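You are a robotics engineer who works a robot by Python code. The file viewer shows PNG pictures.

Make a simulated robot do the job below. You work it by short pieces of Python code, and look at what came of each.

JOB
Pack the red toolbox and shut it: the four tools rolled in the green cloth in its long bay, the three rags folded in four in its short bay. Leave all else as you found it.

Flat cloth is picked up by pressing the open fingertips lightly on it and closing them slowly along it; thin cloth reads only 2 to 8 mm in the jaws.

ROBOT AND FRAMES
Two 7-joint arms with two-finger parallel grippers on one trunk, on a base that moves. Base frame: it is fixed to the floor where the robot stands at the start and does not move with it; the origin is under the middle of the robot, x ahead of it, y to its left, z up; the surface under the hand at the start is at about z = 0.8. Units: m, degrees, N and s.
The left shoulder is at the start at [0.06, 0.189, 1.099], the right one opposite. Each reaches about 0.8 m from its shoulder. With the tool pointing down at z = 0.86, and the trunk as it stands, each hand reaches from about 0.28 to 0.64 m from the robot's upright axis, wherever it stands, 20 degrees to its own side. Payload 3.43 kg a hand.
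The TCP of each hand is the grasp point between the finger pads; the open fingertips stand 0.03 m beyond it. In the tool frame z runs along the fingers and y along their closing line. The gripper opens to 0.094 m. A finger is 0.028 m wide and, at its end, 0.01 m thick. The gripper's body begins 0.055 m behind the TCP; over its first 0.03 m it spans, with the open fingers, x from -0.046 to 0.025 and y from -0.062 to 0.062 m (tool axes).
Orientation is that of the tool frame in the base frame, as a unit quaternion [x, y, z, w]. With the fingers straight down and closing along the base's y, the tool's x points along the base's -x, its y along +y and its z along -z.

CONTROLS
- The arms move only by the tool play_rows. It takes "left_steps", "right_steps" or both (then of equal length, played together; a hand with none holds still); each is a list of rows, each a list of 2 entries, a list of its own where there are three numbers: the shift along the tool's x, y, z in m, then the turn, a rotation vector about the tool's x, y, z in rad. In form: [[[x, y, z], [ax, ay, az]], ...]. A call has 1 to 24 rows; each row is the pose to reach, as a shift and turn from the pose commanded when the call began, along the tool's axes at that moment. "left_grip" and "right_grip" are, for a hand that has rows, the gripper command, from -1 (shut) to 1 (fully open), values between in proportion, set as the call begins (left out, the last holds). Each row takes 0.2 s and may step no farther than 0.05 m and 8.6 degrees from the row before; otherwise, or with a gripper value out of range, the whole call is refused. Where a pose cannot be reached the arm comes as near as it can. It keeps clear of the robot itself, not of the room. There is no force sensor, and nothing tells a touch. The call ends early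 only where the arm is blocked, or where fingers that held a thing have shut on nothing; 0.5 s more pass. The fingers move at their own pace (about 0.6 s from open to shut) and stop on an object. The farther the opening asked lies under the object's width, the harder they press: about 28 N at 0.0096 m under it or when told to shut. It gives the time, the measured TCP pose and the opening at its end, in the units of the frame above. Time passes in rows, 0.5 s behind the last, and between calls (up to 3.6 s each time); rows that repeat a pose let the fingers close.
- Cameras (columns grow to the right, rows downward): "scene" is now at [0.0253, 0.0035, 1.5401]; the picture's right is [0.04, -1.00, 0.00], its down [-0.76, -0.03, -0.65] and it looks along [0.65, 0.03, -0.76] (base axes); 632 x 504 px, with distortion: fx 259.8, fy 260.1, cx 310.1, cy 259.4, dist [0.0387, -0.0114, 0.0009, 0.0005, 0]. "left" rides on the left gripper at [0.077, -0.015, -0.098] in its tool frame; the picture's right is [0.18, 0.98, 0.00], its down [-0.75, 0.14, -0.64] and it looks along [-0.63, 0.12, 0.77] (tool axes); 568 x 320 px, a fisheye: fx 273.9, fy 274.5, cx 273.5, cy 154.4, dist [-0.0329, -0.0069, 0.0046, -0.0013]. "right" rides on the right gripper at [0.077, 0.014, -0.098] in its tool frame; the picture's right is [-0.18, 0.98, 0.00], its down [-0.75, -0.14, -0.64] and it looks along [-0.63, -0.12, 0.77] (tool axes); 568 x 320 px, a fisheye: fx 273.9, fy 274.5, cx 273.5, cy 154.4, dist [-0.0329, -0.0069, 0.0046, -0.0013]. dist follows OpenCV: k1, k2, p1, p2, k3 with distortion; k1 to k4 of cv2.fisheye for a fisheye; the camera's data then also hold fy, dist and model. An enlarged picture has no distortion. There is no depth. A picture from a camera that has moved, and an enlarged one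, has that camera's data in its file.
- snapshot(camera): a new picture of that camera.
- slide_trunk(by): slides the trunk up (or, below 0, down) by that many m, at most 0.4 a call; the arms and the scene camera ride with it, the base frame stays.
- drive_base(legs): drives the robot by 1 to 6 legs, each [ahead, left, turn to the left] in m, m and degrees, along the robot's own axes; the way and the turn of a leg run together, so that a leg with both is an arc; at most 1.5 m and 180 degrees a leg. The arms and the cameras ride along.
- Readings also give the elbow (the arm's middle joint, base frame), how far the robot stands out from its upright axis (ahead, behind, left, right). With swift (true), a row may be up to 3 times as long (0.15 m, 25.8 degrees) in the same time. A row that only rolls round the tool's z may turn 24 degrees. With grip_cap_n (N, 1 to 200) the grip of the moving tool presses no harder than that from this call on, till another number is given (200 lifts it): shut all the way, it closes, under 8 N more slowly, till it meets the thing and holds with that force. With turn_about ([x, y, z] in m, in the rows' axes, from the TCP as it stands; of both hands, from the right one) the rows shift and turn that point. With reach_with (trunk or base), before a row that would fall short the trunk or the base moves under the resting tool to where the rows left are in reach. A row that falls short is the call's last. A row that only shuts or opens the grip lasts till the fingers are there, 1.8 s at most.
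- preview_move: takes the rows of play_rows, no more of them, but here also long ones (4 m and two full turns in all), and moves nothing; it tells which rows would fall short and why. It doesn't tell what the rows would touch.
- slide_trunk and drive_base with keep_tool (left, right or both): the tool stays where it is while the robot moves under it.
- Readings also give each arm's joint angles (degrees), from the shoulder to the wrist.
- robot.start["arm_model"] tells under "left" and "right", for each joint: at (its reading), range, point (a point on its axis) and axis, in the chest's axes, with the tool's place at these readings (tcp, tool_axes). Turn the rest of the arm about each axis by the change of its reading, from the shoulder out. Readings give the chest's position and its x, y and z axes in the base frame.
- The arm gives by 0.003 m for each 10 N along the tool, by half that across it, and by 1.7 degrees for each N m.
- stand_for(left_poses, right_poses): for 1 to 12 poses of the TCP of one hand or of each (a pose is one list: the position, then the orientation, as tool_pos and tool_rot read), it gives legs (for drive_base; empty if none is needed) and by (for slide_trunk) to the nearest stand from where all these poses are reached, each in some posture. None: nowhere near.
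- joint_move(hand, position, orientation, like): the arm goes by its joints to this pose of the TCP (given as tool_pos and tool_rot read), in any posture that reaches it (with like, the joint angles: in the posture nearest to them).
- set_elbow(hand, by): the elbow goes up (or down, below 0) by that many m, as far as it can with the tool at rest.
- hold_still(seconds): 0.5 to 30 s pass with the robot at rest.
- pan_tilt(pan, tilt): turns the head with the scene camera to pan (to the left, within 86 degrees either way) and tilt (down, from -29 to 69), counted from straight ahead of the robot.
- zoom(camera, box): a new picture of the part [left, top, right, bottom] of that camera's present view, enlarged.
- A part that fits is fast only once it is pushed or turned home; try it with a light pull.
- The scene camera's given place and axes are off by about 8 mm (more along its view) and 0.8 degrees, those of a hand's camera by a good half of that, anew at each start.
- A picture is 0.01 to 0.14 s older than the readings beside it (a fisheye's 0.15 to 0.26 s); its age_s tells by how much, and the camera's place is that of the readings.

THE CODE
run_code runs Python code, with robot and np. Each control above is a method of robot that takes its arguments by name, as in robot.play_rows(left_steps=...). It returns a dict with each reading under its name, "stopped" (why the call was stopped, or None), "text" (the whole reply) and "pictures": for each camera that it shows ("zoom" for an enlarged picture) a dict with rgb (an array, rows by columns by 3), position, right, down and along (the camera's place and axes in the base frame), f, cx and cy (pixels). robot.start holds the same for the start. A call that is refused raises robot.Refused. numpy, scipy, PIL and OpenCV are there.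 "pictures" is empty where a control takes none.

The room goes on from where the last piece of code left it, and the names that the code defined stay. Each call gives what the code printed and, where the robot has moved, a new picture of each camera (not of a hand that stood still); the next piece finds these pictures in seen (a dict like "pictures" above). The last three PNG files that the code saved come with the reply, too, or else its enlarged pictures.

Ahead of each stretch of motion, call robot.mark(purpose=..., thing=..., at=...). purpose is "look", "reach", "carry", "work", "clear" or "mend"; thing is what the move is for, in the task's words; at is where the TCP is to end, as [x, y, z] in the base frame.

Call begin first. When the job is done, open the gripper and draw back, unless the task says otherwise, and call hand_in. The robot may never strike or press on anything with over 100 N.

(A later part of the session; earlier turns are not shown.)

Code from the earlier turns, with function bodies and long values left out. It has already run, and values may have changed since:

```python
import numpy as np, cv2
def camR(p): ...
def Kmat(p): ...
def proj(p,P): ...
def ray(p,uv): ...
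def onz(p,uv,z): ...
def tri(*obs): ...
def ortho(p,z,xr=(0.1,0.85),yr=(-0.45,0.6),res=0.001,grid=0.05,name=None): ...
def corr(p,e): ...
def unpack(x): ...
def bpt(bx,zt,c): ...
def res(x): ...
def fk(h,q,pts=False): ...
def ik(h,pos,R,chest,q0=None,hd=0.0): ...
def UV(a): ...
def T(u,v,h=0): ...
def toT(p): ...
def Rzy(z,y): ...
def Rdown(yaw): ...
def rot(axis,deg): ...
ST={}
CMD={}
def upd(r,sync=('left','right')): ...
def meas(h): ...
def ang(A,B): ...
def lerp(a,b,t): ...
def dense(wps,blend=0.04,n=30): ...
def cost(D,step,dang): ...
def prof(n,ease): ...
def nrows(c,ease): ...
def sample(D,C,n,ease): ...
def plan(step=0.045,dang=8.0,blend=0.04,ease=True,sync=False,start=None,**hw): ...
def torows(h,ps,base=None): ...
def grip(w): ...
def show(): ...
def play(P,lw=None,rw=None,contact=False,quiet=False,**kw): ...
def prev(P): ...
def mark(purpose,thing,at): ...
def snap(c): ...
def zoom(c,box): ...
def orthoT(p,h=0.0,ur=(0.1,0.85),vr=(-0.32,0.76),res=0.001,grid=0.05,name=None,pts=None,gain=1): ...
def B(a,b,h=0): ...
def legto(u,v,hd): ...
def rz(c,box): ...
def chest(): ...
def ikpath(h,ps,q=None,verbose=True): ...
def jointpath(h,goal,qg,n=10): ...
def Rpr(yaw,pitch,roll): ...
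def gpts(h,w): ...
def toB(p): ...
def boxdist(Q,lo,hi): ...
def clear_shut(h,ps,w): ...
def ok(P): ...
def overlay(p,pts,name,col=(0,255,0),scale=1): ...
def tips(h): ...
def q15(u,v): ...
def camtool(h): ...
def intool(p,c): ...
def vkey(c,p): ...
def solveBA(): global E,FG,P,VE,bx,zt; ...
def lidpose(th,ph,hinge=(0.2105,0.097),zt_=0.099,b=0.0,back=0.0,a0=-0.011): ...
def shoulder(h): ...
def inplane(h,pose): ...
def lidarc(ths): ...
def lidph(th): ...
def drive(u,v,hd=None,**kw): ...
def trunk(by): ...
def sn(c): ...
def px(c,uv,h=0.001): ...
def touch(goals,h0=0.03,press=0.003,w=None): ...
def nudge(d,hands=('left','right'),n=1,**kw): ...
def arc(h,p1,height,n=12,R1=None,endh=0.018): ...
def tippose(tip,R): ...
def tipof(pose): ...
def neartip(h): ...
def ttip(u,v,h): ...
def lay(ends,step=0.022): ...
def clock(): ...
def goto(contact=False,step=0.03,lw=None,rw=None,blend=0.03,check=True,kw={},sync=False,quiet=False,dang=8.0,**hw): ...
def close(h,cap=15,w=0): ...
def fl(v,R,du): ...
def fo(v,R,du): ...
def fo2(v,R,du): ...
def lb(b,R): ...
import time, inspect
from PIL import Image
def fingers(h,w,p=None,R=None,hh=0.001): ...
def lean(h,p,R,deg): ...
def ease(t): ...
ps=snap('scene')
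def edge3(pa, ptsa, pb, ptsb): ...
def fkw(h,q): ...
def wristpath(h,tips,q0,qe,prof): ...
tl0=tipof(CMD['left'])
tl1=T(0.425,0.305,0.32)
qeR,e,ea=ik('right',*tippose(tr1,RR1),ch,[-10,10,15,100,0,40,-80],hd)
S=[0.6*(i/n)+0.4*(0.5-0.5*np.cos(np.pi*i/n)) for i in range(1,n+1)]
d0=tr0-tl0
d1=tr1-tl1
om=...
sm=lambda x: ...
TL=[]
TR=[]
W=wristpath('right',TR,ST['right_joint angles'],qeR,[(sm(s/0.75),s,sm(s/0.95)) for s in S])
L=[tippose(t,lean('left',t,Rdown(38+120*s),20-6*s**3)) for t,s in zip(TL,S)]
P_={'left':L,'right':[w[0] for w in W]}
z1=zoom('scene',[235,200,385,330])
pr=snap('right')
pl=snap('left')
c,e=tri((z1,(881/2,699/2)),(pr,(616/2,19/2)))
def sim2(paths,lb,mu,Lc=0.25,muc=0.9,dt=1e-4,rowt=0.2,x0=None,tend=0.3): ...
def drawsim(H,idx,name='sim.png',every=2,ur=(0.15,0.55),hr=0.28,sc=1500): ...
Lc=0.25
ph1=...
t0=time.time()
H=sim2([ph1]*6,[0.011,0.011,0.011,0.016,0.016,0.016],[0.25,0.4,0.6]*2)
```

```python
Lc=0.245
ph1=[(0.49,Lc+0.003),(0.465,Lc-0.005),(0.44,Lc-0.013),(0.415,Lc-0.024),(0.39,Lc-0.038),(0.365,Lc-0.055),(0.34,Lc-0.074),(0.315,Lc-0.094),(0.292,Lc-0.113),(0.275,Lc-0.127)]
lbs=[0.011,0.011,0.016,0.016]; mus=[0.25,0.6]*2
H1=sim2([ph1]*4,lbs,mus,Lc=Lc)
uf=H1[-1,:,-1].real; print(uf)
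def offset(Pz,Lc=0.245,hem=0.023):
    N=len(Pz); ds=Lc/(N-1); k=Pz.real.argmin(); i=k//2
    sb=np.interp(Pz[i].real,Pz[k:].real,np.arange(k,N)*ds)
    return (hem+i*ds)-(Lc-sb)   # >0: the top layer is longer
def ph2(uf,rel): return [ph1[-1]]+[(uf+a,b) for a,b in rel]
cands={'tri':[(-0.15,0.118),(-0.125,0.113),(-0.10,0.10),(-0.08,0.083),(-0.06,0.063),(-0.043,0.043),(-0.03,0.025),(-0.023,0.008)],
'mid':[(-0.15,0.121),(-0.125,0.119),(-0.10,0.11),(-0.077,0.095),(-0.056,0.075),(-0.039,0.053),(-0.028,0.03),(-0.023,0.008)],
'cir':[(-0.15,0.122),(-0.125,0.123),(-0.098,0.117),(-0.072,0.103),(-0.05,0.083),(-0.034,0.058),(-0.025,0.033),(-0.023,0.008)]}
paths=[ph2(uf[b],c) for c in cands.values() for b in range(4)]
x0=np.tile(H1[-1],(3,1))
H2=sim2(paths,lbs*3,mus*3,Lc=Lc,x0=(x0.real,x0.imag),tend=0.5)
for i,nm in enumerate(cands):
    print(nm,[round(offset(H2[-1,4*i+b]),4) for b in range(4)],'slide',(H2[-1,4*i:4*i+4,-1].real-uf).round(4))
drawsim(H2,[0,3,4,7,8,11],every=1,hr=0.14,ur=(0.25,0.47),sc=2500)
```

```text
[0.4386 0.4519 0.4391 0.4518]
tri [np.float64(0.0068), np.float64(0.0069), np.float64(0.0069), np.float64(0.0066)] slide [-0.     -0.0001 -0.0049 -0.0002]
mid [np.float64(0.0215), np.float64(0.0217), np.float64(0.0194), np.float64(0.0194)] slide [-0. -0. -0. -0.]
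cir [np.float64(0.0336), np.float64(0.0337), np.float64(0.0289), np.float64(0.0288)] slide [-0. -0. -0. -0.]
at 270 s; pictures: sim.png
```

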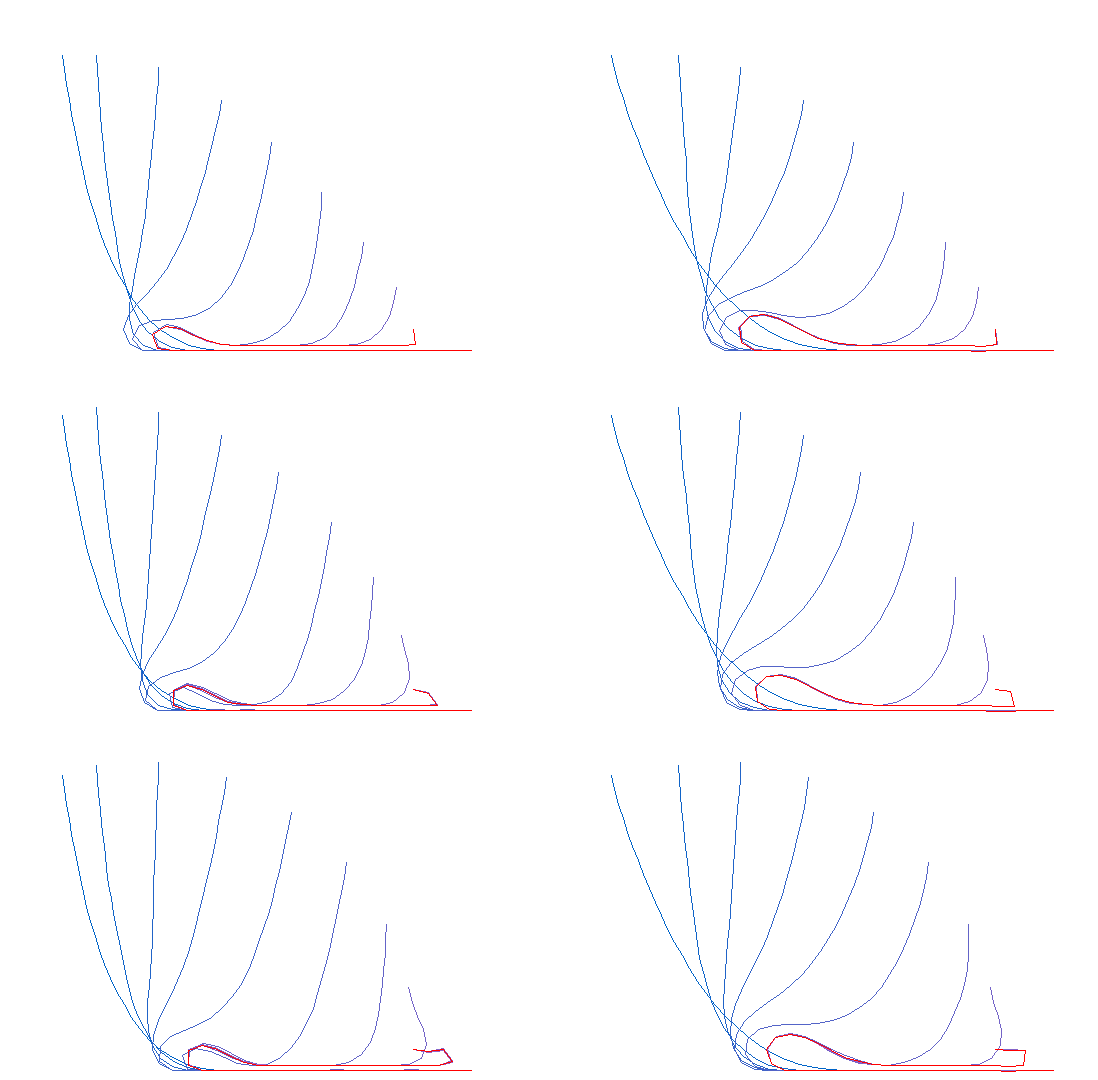

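```python
z2=zoom('left',[225,30,345,110]); Image.fromarray(z2['rgb']).resize((1136,1136),Image.LANCZOS).save('z2.png')
ray=[T(*px(z1,(285/2,741/2),hh)) for hh in (0.05,0.06,0.07,0.08,0.09,0.10)]
print(proj(z2,np.array(ray))*2)
z3=zoom('right',[270,2,370,102]); Image.fromarray(z3['rgb']).save('z3.png')
z4=zoom('scene',[335,225,375,257]); Image.fromarray(z4['rgb']).save('z4.png')
```

```text
[[257.7594 587.7307]
 [273.9147 631.4737]
 [290.6274 676.7264]
 [307.9271 723.5681]
 [325.8451 772.0842]
 [344.4152 822.366 ]]
at 270 s; pictures: z2.png, z3.png, z4.png
```

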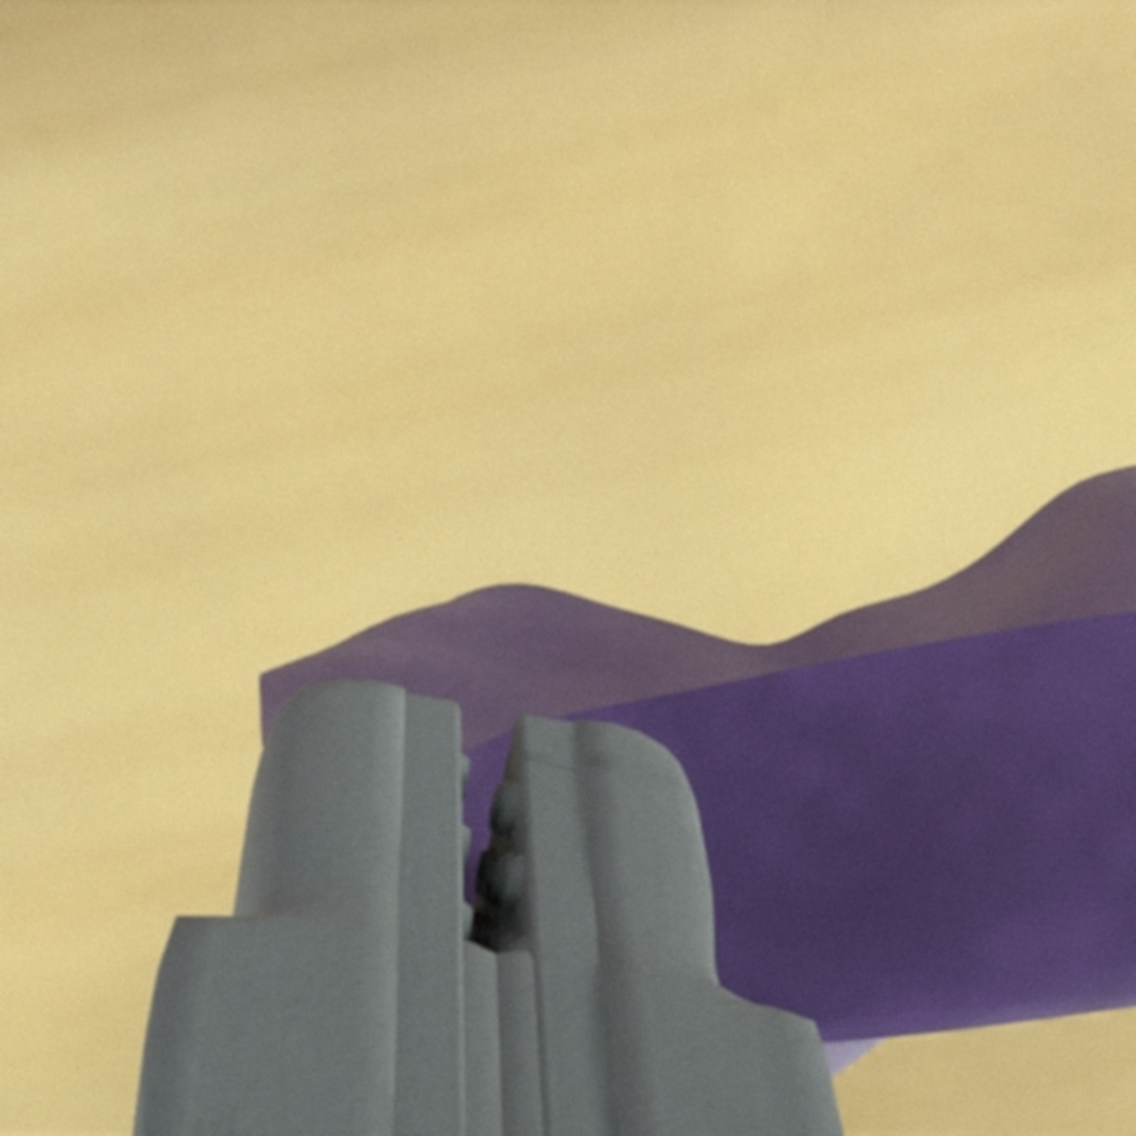

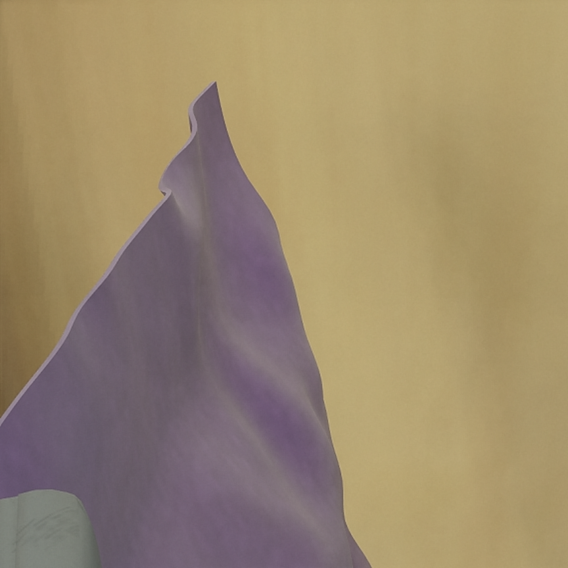

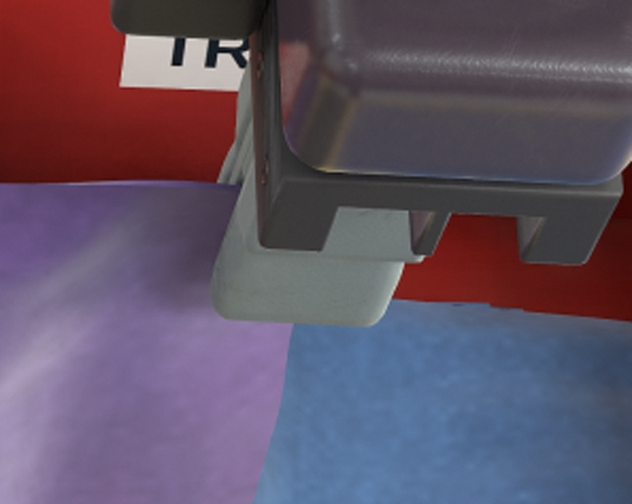

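```python
vL,vR=0.337,0.109
def two(u,h,lnL,lnR,yawL=162,dl=0.012,dh=0.005):
    a=T(u+dl,vL,h+dh); b=T(u,vR,h)
    return tippose(a,lean('left',a,Rdown(yawL),lnL)), tippose(b,lean('right',b,Rdown(90),lnR))
rows=[(0.44,0.297,0.35),(0.451,0.277,0.75),(0.455,0.258,1.0)]
L=[];Rr=[]
vL1,vR1=vL,vR
for u,h,f in rows:
    vL=0.305+(vL1-0.305)*f; vR=0.076+(vR1-0.076)*f
    a,b=two(u,h,14-3*f,14,158+4*f,dl=0.012*f); L.append(a); Rr.append(b)
vL,vR=vL1,vR1
pp=[(0.443,Lc+0.002),(0.422,Lc-0.005),(0.398,Lc-0.013),(0.374,Lc-0.023),(0.35,Lc-0.037),(0.325,Lc-0.054),(0.30,Lc-0.073),(0.277,Lc-0.093),(0.256,Lc-0.111),(0.242,Lc-0.122),(0.236,Lc-0.127)]
for i,(u,h) in enumerate(pp):
    f=i/(len(pp)-1); a,b=two(u,h,11*(1-f),14-4*f); L.append(a); Rr.append(b)
P_={'left':L,'right':Rr}
ikpath('left',L[2::3]); 
if ok(P_):
    mark('work','purple rag, first fold',Rr[-1][0])
    play(P_)
    z1=zoom('scene',[235,260,385,380]); 
    orthoT(z1,0.001,ur=(0.2,0.5),vr=(0.04,0.42),res=0.0004,grid=0.02,name='o1.png')
    pr=snap('right'); pl=snap('left')
    Image.fromarray(np.vstack([pl['rgb'],pr['rgb']])).resize((1136,1280),Image.LANCZOS).save('l.png')
```

```text
[0.4613 0.3373 0.2924] [ -3  32   5  89   0  44 165] 0.0 0.0
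[0.4054 0.3373 0.2666] [ -3  24   9 101   0  36 166] 0.0 0.0
[0.3341 0.3372 0.2259] [ -4  18  16 114   0  26 166] 0.0 0.0
[0.2669 0.3371 0.169 ] [ -5  18  24 123   0  13 167] 0.0 0.0
err {'left': ([-0.0012, -0.0001, 0.0], np.float64(0.23)), 'right': ([-0.0012, 0.0015, 0.0006], np.float64(0.31))}
left T [0.2469 0.3366 0.153 ] w 0.0018 q [-5.4, 19.5, 25.9, 124.3, -0.1, 10.1, 168.1]
right T [0.2297 0.1079 0.1481] w 0.0021 q [-25.8, 28.9, 11.6, 137.9, 0.8, -8.4, -65.2]
t 273.2 base T [-0.0882  0.1758] -13.9 chest z 1.1885 stopped None
at 273 s; pictures: scene, right, left, o1.png, l.png
```

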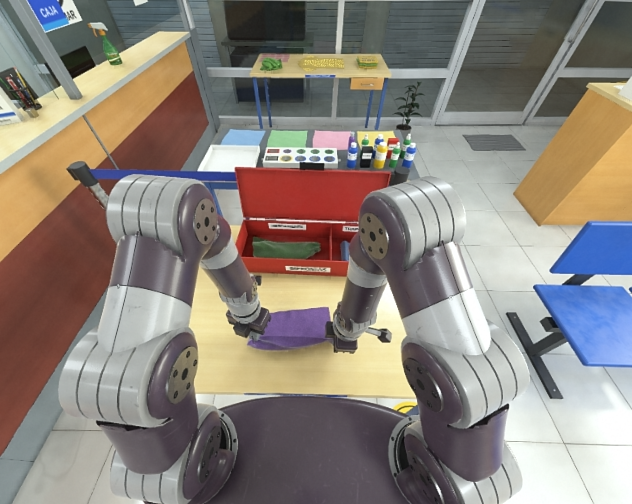

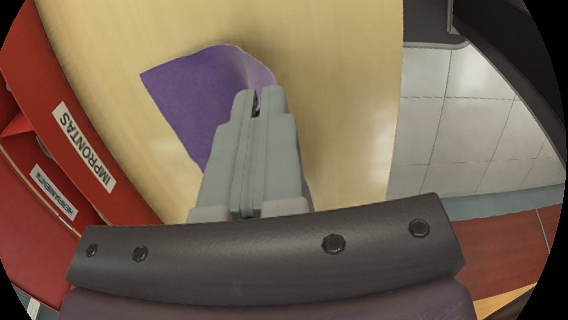

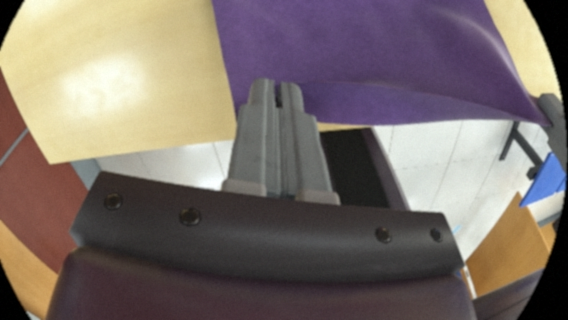

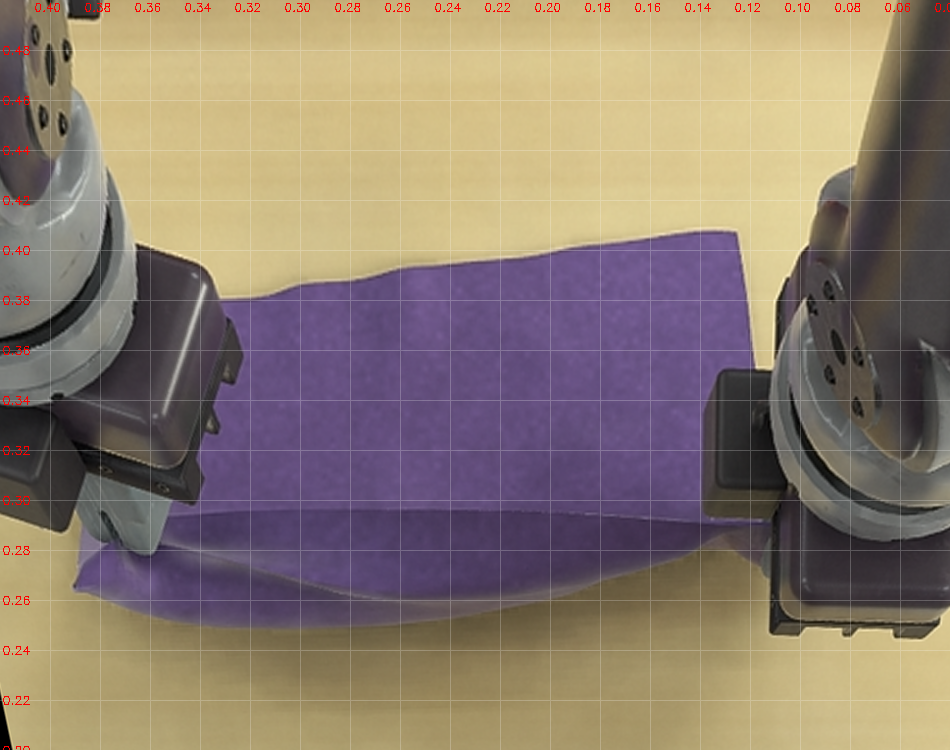

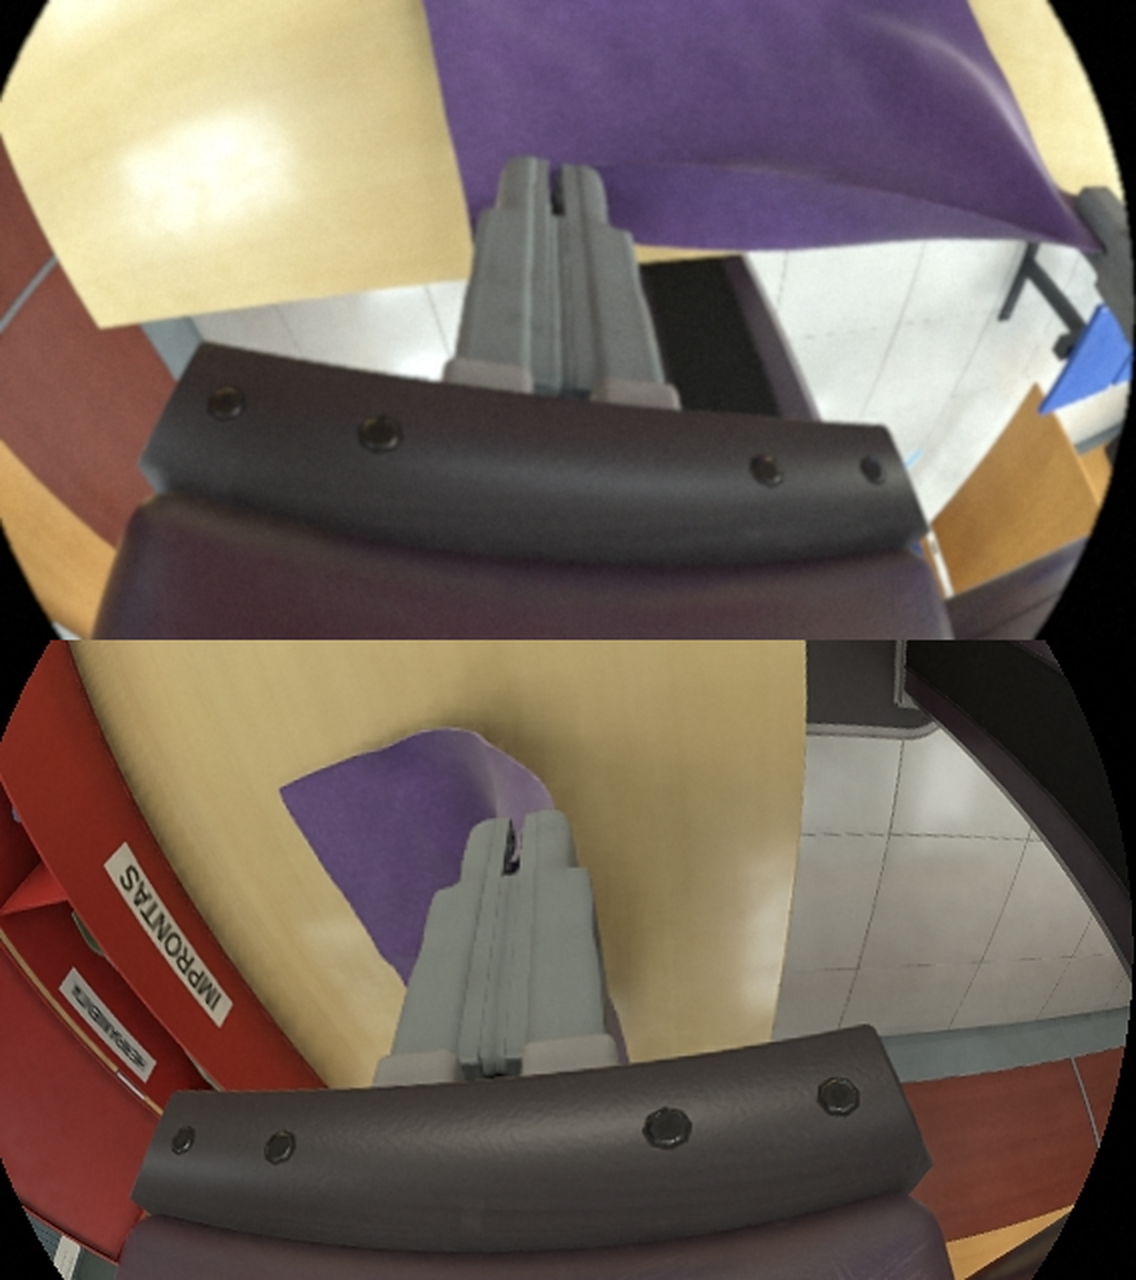

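```python
orthoT(pl,0.001,ur=(0.18,0.44),vr=(0.08,0.46),res=0.0004,grid=0.02,name='o1.png')
orthoT(pr,0.001,ur=(0.2,0.46),vr=(0.06,0.42),res=0.0004,grid=0.02,name='o2.png')
print(px(pr,(280/2,(791-640)/2)))
```

```text
Traceback (most recent call last):
  File "code143", line 3, in <module>
    print(px(pr,(280/2,(791-640)/2)))
          ~~^^^^^^^^^^^^^^^^^^^^^^^^
  File "code43", line 3, in px
    def px(c,uv,h=0.001): return toT(onz(sn(c) if isinstance(c,str) else c,uv,ZT+h))
                                     ~~~^^^^^^^^^^^^^^^^^^^^^^^^^^^^^^^^^^^^^^^^^^^
TypeError: 'list' object is not callable
at 273 s; pictures: o1.png, o2.png
```

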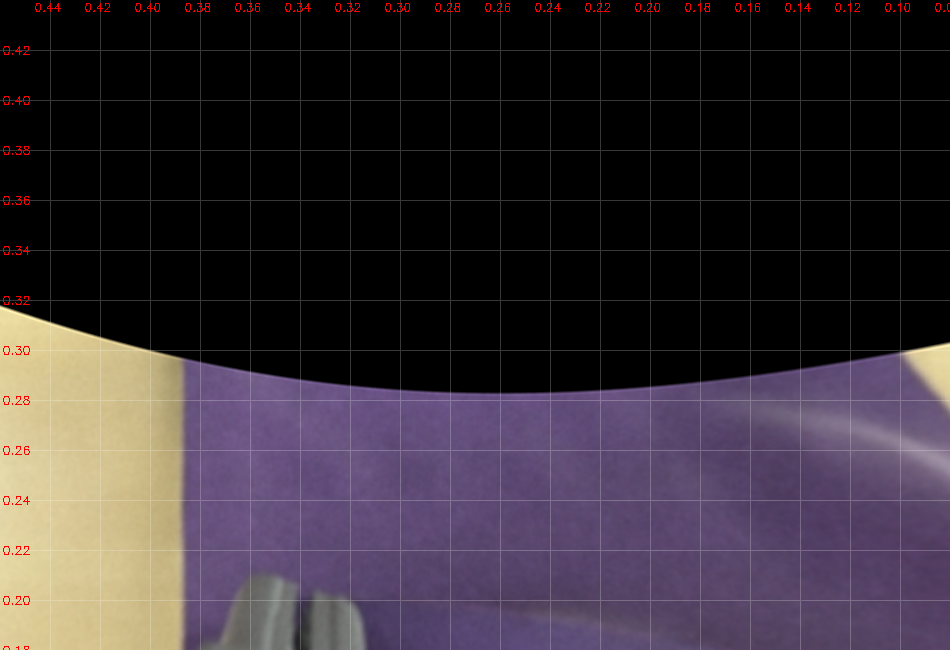

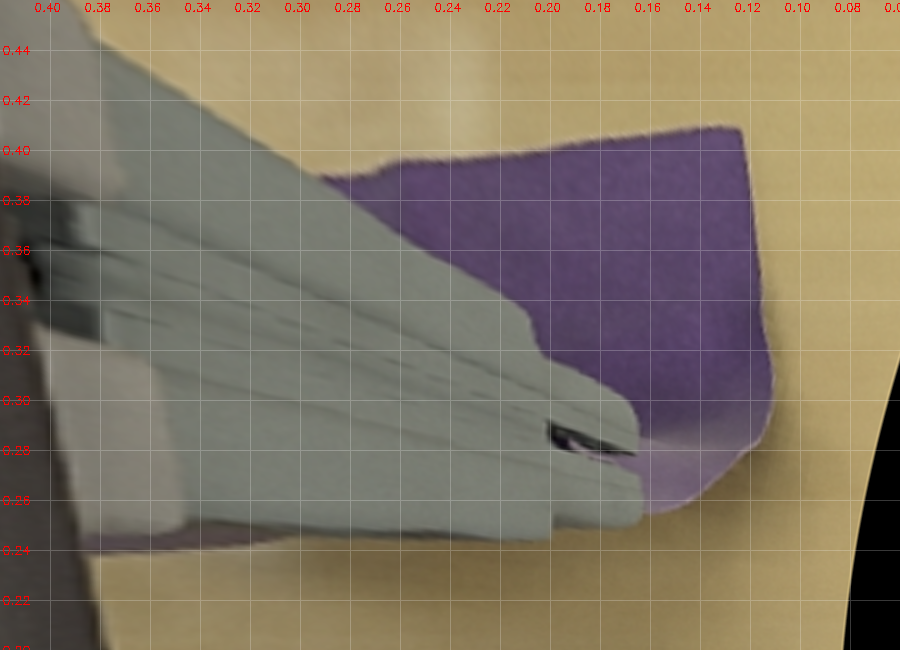

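```python
import dis
dis.dis(onz); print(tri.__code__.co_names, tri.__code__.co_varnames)
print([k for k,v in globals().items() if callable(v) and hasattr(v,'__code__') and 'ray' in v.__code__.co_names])
print({k:(v if k!='rgb' else 0) for k,v in pr.items()})
print({k:(v if k!='rgb' else 0) for k,v in ps.items()})
print({k:(v if k!='rgb' else 0) for k,v in z1.items()})
dis.dis(proj)
```

```text
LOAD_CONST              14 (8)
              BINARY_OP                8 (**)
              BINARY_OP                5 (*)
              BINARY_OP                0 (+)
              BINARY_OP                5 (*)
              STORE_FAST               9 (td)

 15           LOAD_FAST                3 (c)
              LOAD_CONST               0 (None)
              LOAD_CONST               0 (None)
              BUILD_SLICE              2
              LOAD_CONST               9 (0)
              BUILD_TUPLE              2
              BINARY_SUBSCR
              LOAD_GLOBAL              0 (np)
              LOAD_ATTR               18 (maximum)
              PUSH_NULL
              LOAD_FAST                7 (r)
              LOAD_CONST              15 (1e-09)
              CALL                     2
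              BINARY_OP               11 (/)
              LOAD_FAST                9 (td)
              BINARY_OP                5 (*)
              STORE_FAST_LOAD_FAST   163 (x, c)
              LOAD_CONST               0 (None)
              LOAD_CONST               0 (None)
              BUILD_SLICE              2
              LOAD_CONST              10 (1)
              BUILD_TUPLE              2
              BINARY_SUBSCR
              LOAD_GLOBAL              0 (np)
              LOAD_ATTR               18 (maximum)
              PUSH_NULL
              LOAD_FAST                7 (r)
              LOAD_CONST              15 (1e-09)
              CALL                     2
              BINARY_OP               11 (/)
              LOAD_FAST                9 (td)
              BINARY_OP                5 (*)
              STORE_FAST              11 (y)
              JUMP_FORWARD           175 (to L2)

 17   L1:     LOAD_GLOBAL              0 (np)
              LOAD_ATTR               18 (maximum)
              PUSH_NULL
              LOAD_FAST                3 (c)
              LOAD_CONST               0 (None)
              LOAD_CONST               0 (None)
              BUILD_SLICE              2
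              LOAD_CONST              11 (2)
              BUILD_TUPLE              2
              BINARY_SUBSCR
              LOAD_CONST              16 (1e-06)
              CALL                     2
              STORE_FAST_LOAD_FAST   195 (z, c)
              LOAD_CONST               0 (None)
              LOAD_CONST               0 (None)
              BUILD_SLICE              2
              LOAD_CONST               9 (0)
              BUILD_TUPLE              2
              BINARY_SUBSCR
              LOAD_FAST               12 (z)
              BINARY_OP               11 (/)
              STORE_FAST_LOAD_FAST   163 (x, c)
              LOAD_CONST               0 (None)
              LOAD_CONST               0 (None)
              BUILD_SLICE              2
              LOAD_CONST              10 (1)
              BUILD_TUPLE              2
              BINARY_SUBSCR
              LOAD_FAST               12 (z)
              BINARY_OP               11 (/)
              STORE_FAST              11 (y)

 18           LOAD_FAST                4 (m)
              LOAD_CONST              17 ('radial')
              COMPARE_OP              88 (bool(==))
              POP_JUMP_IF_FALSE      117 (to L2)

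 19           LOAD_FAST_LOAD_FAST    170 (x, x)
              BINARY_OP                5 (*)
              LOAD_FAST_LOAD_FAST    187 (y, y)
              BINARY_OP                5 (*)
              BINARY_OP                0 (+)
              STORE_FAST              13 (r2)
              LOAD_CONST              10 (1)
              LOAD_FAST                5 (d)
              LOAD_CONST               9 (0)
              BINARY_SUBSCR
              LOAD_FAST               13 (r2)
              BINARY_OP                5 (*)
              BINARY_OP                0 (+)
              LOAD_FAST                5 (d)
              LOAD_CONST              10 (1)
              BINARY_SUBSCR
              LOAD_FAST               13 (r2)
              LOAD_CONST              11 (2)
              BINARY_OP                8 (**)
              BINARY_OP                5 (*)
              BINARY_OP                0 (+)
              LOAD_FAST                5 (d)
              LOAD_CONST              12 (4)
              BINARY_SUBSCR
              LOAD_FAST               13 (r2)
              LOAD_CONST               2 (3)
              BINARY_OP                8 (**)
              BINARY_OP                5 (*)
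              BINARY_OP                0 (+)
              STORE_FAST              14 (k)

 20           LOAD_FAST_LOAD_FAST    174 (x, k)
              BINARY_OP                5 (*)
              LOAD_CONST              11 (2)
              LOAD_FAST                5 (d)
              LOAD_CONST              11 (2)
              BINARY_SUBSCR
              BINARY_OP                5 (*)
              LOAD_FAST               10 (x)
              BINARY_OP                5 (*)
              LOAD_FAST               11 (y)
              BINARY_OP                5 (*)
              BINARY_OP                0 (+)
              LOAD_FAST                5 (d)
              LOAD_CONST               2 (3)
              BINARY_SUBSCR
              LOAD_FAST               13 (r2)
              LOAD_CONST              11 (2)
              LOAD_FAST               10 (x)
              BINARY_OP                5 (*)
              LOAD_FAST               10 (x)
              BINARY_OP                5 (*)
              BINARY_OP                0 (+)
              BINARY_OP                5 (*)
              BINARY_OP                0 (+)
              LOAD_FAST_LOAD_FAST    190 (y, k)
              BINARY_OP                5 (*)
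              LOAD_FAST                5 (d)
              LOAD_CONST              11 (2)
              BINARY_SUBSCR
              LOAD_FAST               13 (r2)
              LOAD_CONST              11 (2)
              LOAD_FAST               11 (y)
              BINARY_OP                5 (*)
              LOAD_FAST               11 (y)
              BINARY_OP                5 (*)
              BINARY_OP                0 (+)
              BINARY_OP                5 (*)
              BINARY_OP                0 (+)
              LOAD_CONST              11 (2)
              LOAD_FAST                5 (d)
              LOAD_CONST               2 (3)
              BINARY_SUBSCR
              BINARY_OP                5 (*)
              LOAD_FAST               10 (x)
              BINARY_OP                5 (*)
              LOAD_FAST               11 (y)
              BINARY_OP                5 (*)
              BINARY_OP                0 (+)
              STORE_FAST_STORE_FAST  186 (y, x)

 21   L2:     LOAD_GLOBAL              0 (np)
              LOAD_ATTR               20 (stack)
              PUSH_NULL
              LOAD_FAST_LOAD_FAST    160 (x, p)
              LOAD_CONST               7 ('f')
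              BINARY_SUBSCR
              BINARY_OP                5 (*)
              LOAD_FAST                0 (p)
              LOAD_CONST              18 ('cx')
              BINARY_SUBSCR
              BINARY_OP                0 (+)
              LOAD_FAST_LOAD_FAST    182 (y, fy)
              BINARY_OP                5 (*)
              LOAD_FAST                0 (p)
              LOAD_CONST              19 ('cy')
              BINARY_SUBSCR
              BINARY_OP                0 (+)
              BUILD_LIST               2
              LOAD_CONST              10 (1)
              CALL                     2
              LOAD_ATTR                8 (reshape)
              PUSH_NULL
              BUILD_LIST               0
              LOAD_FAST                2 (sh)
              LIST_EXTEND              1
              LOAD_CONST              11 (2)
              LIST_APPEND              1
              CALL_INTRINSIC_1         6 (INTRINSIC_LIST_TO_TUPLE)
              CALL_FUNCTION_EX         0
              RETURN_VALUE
at 273 s; pictures: none, as the robot has not moved
```

```python
print([(i.opname,i.argrepr) for i in dis.get_instructions(onz)])
users=[k for k,v in globals().items() if callable(v) and hasattr(v,'__code__') and 'ray' in v.__code__.co_names]; print(users)
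ins=[(i.opname[:10],i.argrepr) for i in dis.get_instructions(tri)]
k=[j for j,x in enumerate(ins) if 'ray' in x[1]][0]; print(ins[max(0,k-6):k+14])
print([k for k in pr.keys()], pr.get('model'), ps.get('model'), z1.get('model'))
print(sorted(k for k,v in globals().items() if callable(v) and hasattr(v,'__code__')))
```

```text
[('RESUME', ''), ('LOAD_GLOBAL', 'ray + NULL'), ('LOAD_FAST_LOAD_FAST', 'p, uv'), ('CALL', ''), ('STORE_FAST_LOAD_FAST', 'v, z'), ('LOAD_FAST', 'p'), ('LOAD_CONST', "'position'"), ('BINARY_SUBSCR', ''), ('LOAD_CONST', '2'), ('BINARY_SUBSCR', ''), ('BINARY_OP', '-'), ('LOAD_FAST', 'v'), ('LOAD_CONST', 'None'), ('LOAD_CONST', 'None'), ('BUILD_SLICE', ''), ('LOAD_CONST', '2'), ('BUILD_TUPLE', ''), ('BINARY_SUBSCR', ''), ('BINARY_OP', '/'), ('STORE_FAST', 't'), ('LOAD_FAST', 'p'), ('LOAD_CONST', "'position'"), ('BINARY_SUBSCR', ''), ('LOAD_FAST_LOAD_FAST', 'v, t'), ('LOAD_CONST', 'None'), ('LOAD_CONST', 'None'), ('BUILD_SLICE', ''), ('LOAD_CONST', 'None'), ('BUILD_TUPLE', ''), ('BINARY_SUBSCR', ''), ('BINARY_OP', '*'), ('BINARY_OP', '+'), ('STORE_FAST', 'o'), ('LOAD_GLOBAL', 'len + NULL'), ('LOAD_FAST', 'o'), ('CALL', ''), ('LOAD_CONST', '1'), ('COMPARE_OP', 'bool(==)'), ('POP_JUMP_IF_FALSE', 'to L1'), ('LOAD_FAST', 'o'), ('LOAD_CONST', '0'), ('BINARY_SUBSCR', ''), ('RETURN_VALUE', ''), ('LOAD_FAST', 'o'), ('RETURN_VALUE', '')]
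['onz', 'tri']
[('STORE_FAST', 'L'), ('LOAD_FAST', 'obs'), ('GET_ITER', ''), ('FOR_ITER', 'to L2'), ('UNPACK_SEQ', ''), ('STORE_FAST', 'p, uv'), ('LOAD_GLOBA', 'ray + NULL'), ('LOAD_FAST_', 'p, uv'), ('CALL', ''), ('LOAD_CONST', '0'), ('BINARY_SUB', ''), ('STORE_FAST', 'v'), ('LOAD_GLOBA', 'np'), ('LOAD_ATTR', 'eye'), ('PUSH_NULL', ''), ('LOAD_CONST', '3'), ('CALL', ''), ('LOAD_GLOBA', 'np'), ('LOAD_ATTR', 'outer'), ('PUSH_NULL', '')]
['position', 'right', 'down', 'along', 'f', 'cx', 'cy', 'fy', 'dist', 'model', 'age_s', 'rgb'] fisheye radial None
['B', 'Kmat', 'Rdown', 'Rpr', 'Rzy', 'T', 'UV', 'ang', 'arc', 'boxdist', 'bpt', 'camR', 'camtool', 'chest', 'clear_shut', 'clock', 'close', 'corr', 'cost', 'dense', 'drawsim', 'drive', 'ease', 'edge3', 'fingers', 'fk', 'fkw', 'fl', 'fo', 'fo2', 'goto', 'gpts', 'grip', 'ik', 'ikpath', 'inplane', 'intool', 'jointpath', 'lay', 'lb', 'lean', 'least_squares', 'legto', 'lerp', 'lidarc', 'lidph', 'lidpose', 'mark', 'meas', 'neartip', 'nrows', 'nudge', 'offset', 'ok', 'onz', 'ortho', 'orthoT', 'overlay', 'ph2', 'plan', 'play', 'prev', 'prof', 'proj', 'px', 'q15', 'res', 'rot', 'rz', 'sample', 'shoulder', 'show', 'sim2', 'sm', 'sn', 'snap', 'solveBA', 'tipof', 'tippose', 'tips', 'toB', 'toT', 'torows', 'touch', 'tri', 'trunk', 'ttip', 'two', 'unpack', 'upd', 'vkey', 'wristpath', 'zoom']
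at 273 s; pictures: none, as the robot has not moved
```

```python
def ray(p,uv):
    uv=np.atleast_2d(np.array(uv,float)); fy=p.get('fy') or p['f']
    x=(uv[:,0]-p['cx'])/p['f']; y=(uv[:,1]-p['cy'])/fy; m=p.get('model')
    if m=='fisheye':
        d=p['dist']; td=np.hypot(x,y); t=td.copy()
        for _ in range(20): t=td/(1+d[0]*t**2+d[1]*t**4+d[2]*t**6+d[3]*t**8)
        k=np.sin(t)/np.maximum(td,1e-9); c=np.c_[x*k,y*k,np.cos(t)]
    else:
        if m=='radial':
            q=cv2.undistortPoints(np.c_[x,y][:,None,:],np.eye(3),np.array(p['dist'],float))[:,0]; x,y=q[:,0],q[:,1]
        c=np.c_[x,y,np.ones(len(x))]
    v=c@np.array([p['right'],p['down'],p['along']]); return v/np.linalg.norm(v,axis=1)[:,None]
for p_ in (pr,ps,z1): print(proj(p_,np.array([p_['position']+ray(p_,(100,60))[0]*0.3])))
print(px(pr,(280/2,(791-640)/2)))
th_=np.radians(7.2); ea_=np.array([np.cos(th_),np.sin(th_)]); eb_=np.array([-np.sin(th_),np.cos(th_)]); C0=np.array([0.409,0.1235])
def foldpose(a,h,lnR,f=1.0):
    r_=C0+ea_*a+eb_*0.002; l_=C0+ea_*(a+0.013)+eb_*0.229+np.array([0.003,0])
    l0=toT(tipof(CMD['left']))[:2]; r0=toT(tipof(CMD['right']))[:2]
    tl=T(l_[0],l_[1],h+0.002); tr=T(r_[0],r_[1],h)
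    return tippose(tl,Rdown(162+3*f)), tippose(tr,lean('right',tr,Rdown(90+7*f),lnR))
print(toT(tipof(CMD['left'])),toT(tipof(CMD['right'])))
rel=[(-0.163,0.117),(-0.146,0.114),(-0.125,0.107),(-0.102,0.094),(-0.082,0.077),(-0.062,0.057),(-0.045,0.038),(-0.033,0.022),(-0.027,0.012),(-0.025,0.008)]
L=[];Rr=[]
for i,(a,h) in enumerate(rel):
    f=(i+1)/len(rel); x,y=foldpose(a,h,10-25*f,f); L.append(x); Rr.append(y); print(toT(tipof(x)).round(3),toT(tipof(y)).round(3))
P_={'left':L,'right':Rr}; print(ok(P_))
H2=sim2([[(0.275,0.118)]+[(uf[b]+a,h) for a,h in rel] for b in range(4)],lbs,mus,Lc=Lc,x0=(H1[-1].real,H1[-1].imag),tend=0.5)
print([round(offset(H2[-1,b],hem=0.026),4) for b in range(4)],(H2[-1,:,-1].real-uf).round(4))
```

```text
[[99.9975 59.9711]]
[[100.0229  59.9826]]
[[99.9526 60.0725]]
[0.4079 0.1259 0.001 ]
[0.2469 0.3366 0.123 ] [0.2345 0.1101 0.1186]
[0.234 0.332 0.119] [0.247 0.105 0.117]
[0.251 0.334 0.116] [0.264 0.107 0.114]
[0.272 0.337 0.109] [0.285 0.11  0.107]
[0.295 0.34  0.096] [0.308 0.113 0.094]
[0.315 0.342 0.079] [0.327 0.115 0.077]
[0.335 0.345 0.059] [0.347 0.118 0.057]
[0.352 0.347 0.04 ] [0.364 0.12  0.038]
[0.363 0.348 0.024] [0.376 0.121 0.022]
[0.369 0.349 0.014] [0.382 0.122 0.012]
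[0.371 0.349 0.01 ] [0.384 0.122 0.008]
True
[np.float64(0.0029), np.float64(0.0029), np.float64(0.0036), np.float64(0.0035)] [-0.0001 -0.0001 -0.0001 -0.0001]
at 273 s; pictures: scene
```

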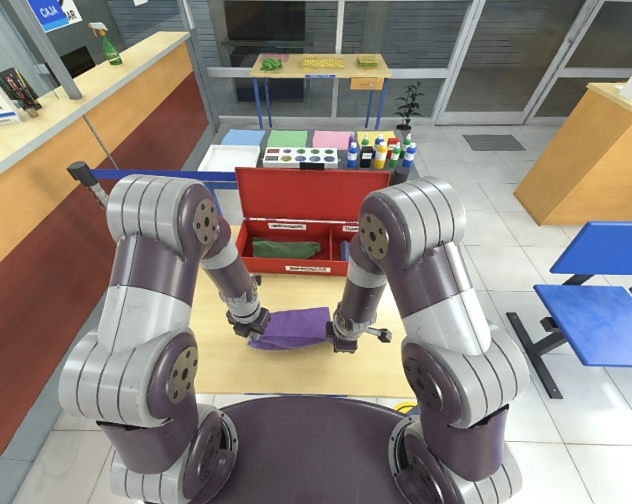

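```python
def settip(pose,t): return tippose(t,pose[1])
L[0]=settip(L[0],T(0.250,0.336,0.120)); L[1]=settip(L[1],T(0.259,0.336,0.114)); L[2]=settip(L[2],T(0.275,0.3375,0.107))
Rr[0]=settip(Rr[0],T(0.247,0.109,0.117)); Rr[1]=settip(Rr[1],T(0.264,0.109,0.114))
P_={'left':L,'right':Rr}
mark('work','purple rag, first fold',Rr[-1][0])
play(P_)
z1=zoom('scene',[235,275,375,375]); Image.fromarray(z1['rgb']).resize((1264,1008),Image.LANCZOS).save('z1.png')
pr=snap('right'); pl=snap('left')
Image.fromarray(np.vstack([pl['rgb'],pr['rgb']])).resize((1136,1280),Image.LANCZOS).save('l.png')
orthoT(z1,0.001,ur=(0.2,0.5),vr=(0.06,0.44),res=0.0004,grid=0.02,name='o1.png')
```

```text
err {'left': ([0.0006, 0.0006, 0.0009], np.float64(0.21)), 'right': ([0.0002, -0.0003, -0.0003], np.float64(0.35))}
left T [0.3719 0.3499 0.0409] w 0.0018 q [-1.7, 51.0, 21.7, 90.6, -0.3, 16.6, 167.6]
right T [0.3916 0.1245 0.0367] w 0.0021 q [-18.9, 74.9, -3.5, 75.0, -0.4, 48.7, -78.3]
t 275.7 base T [-0.0882  0.1758] -13.9 chest z 1.1884 stopped None
at 276 s; pictures: scene, right, left, z1.png, l.png, o1.png
```

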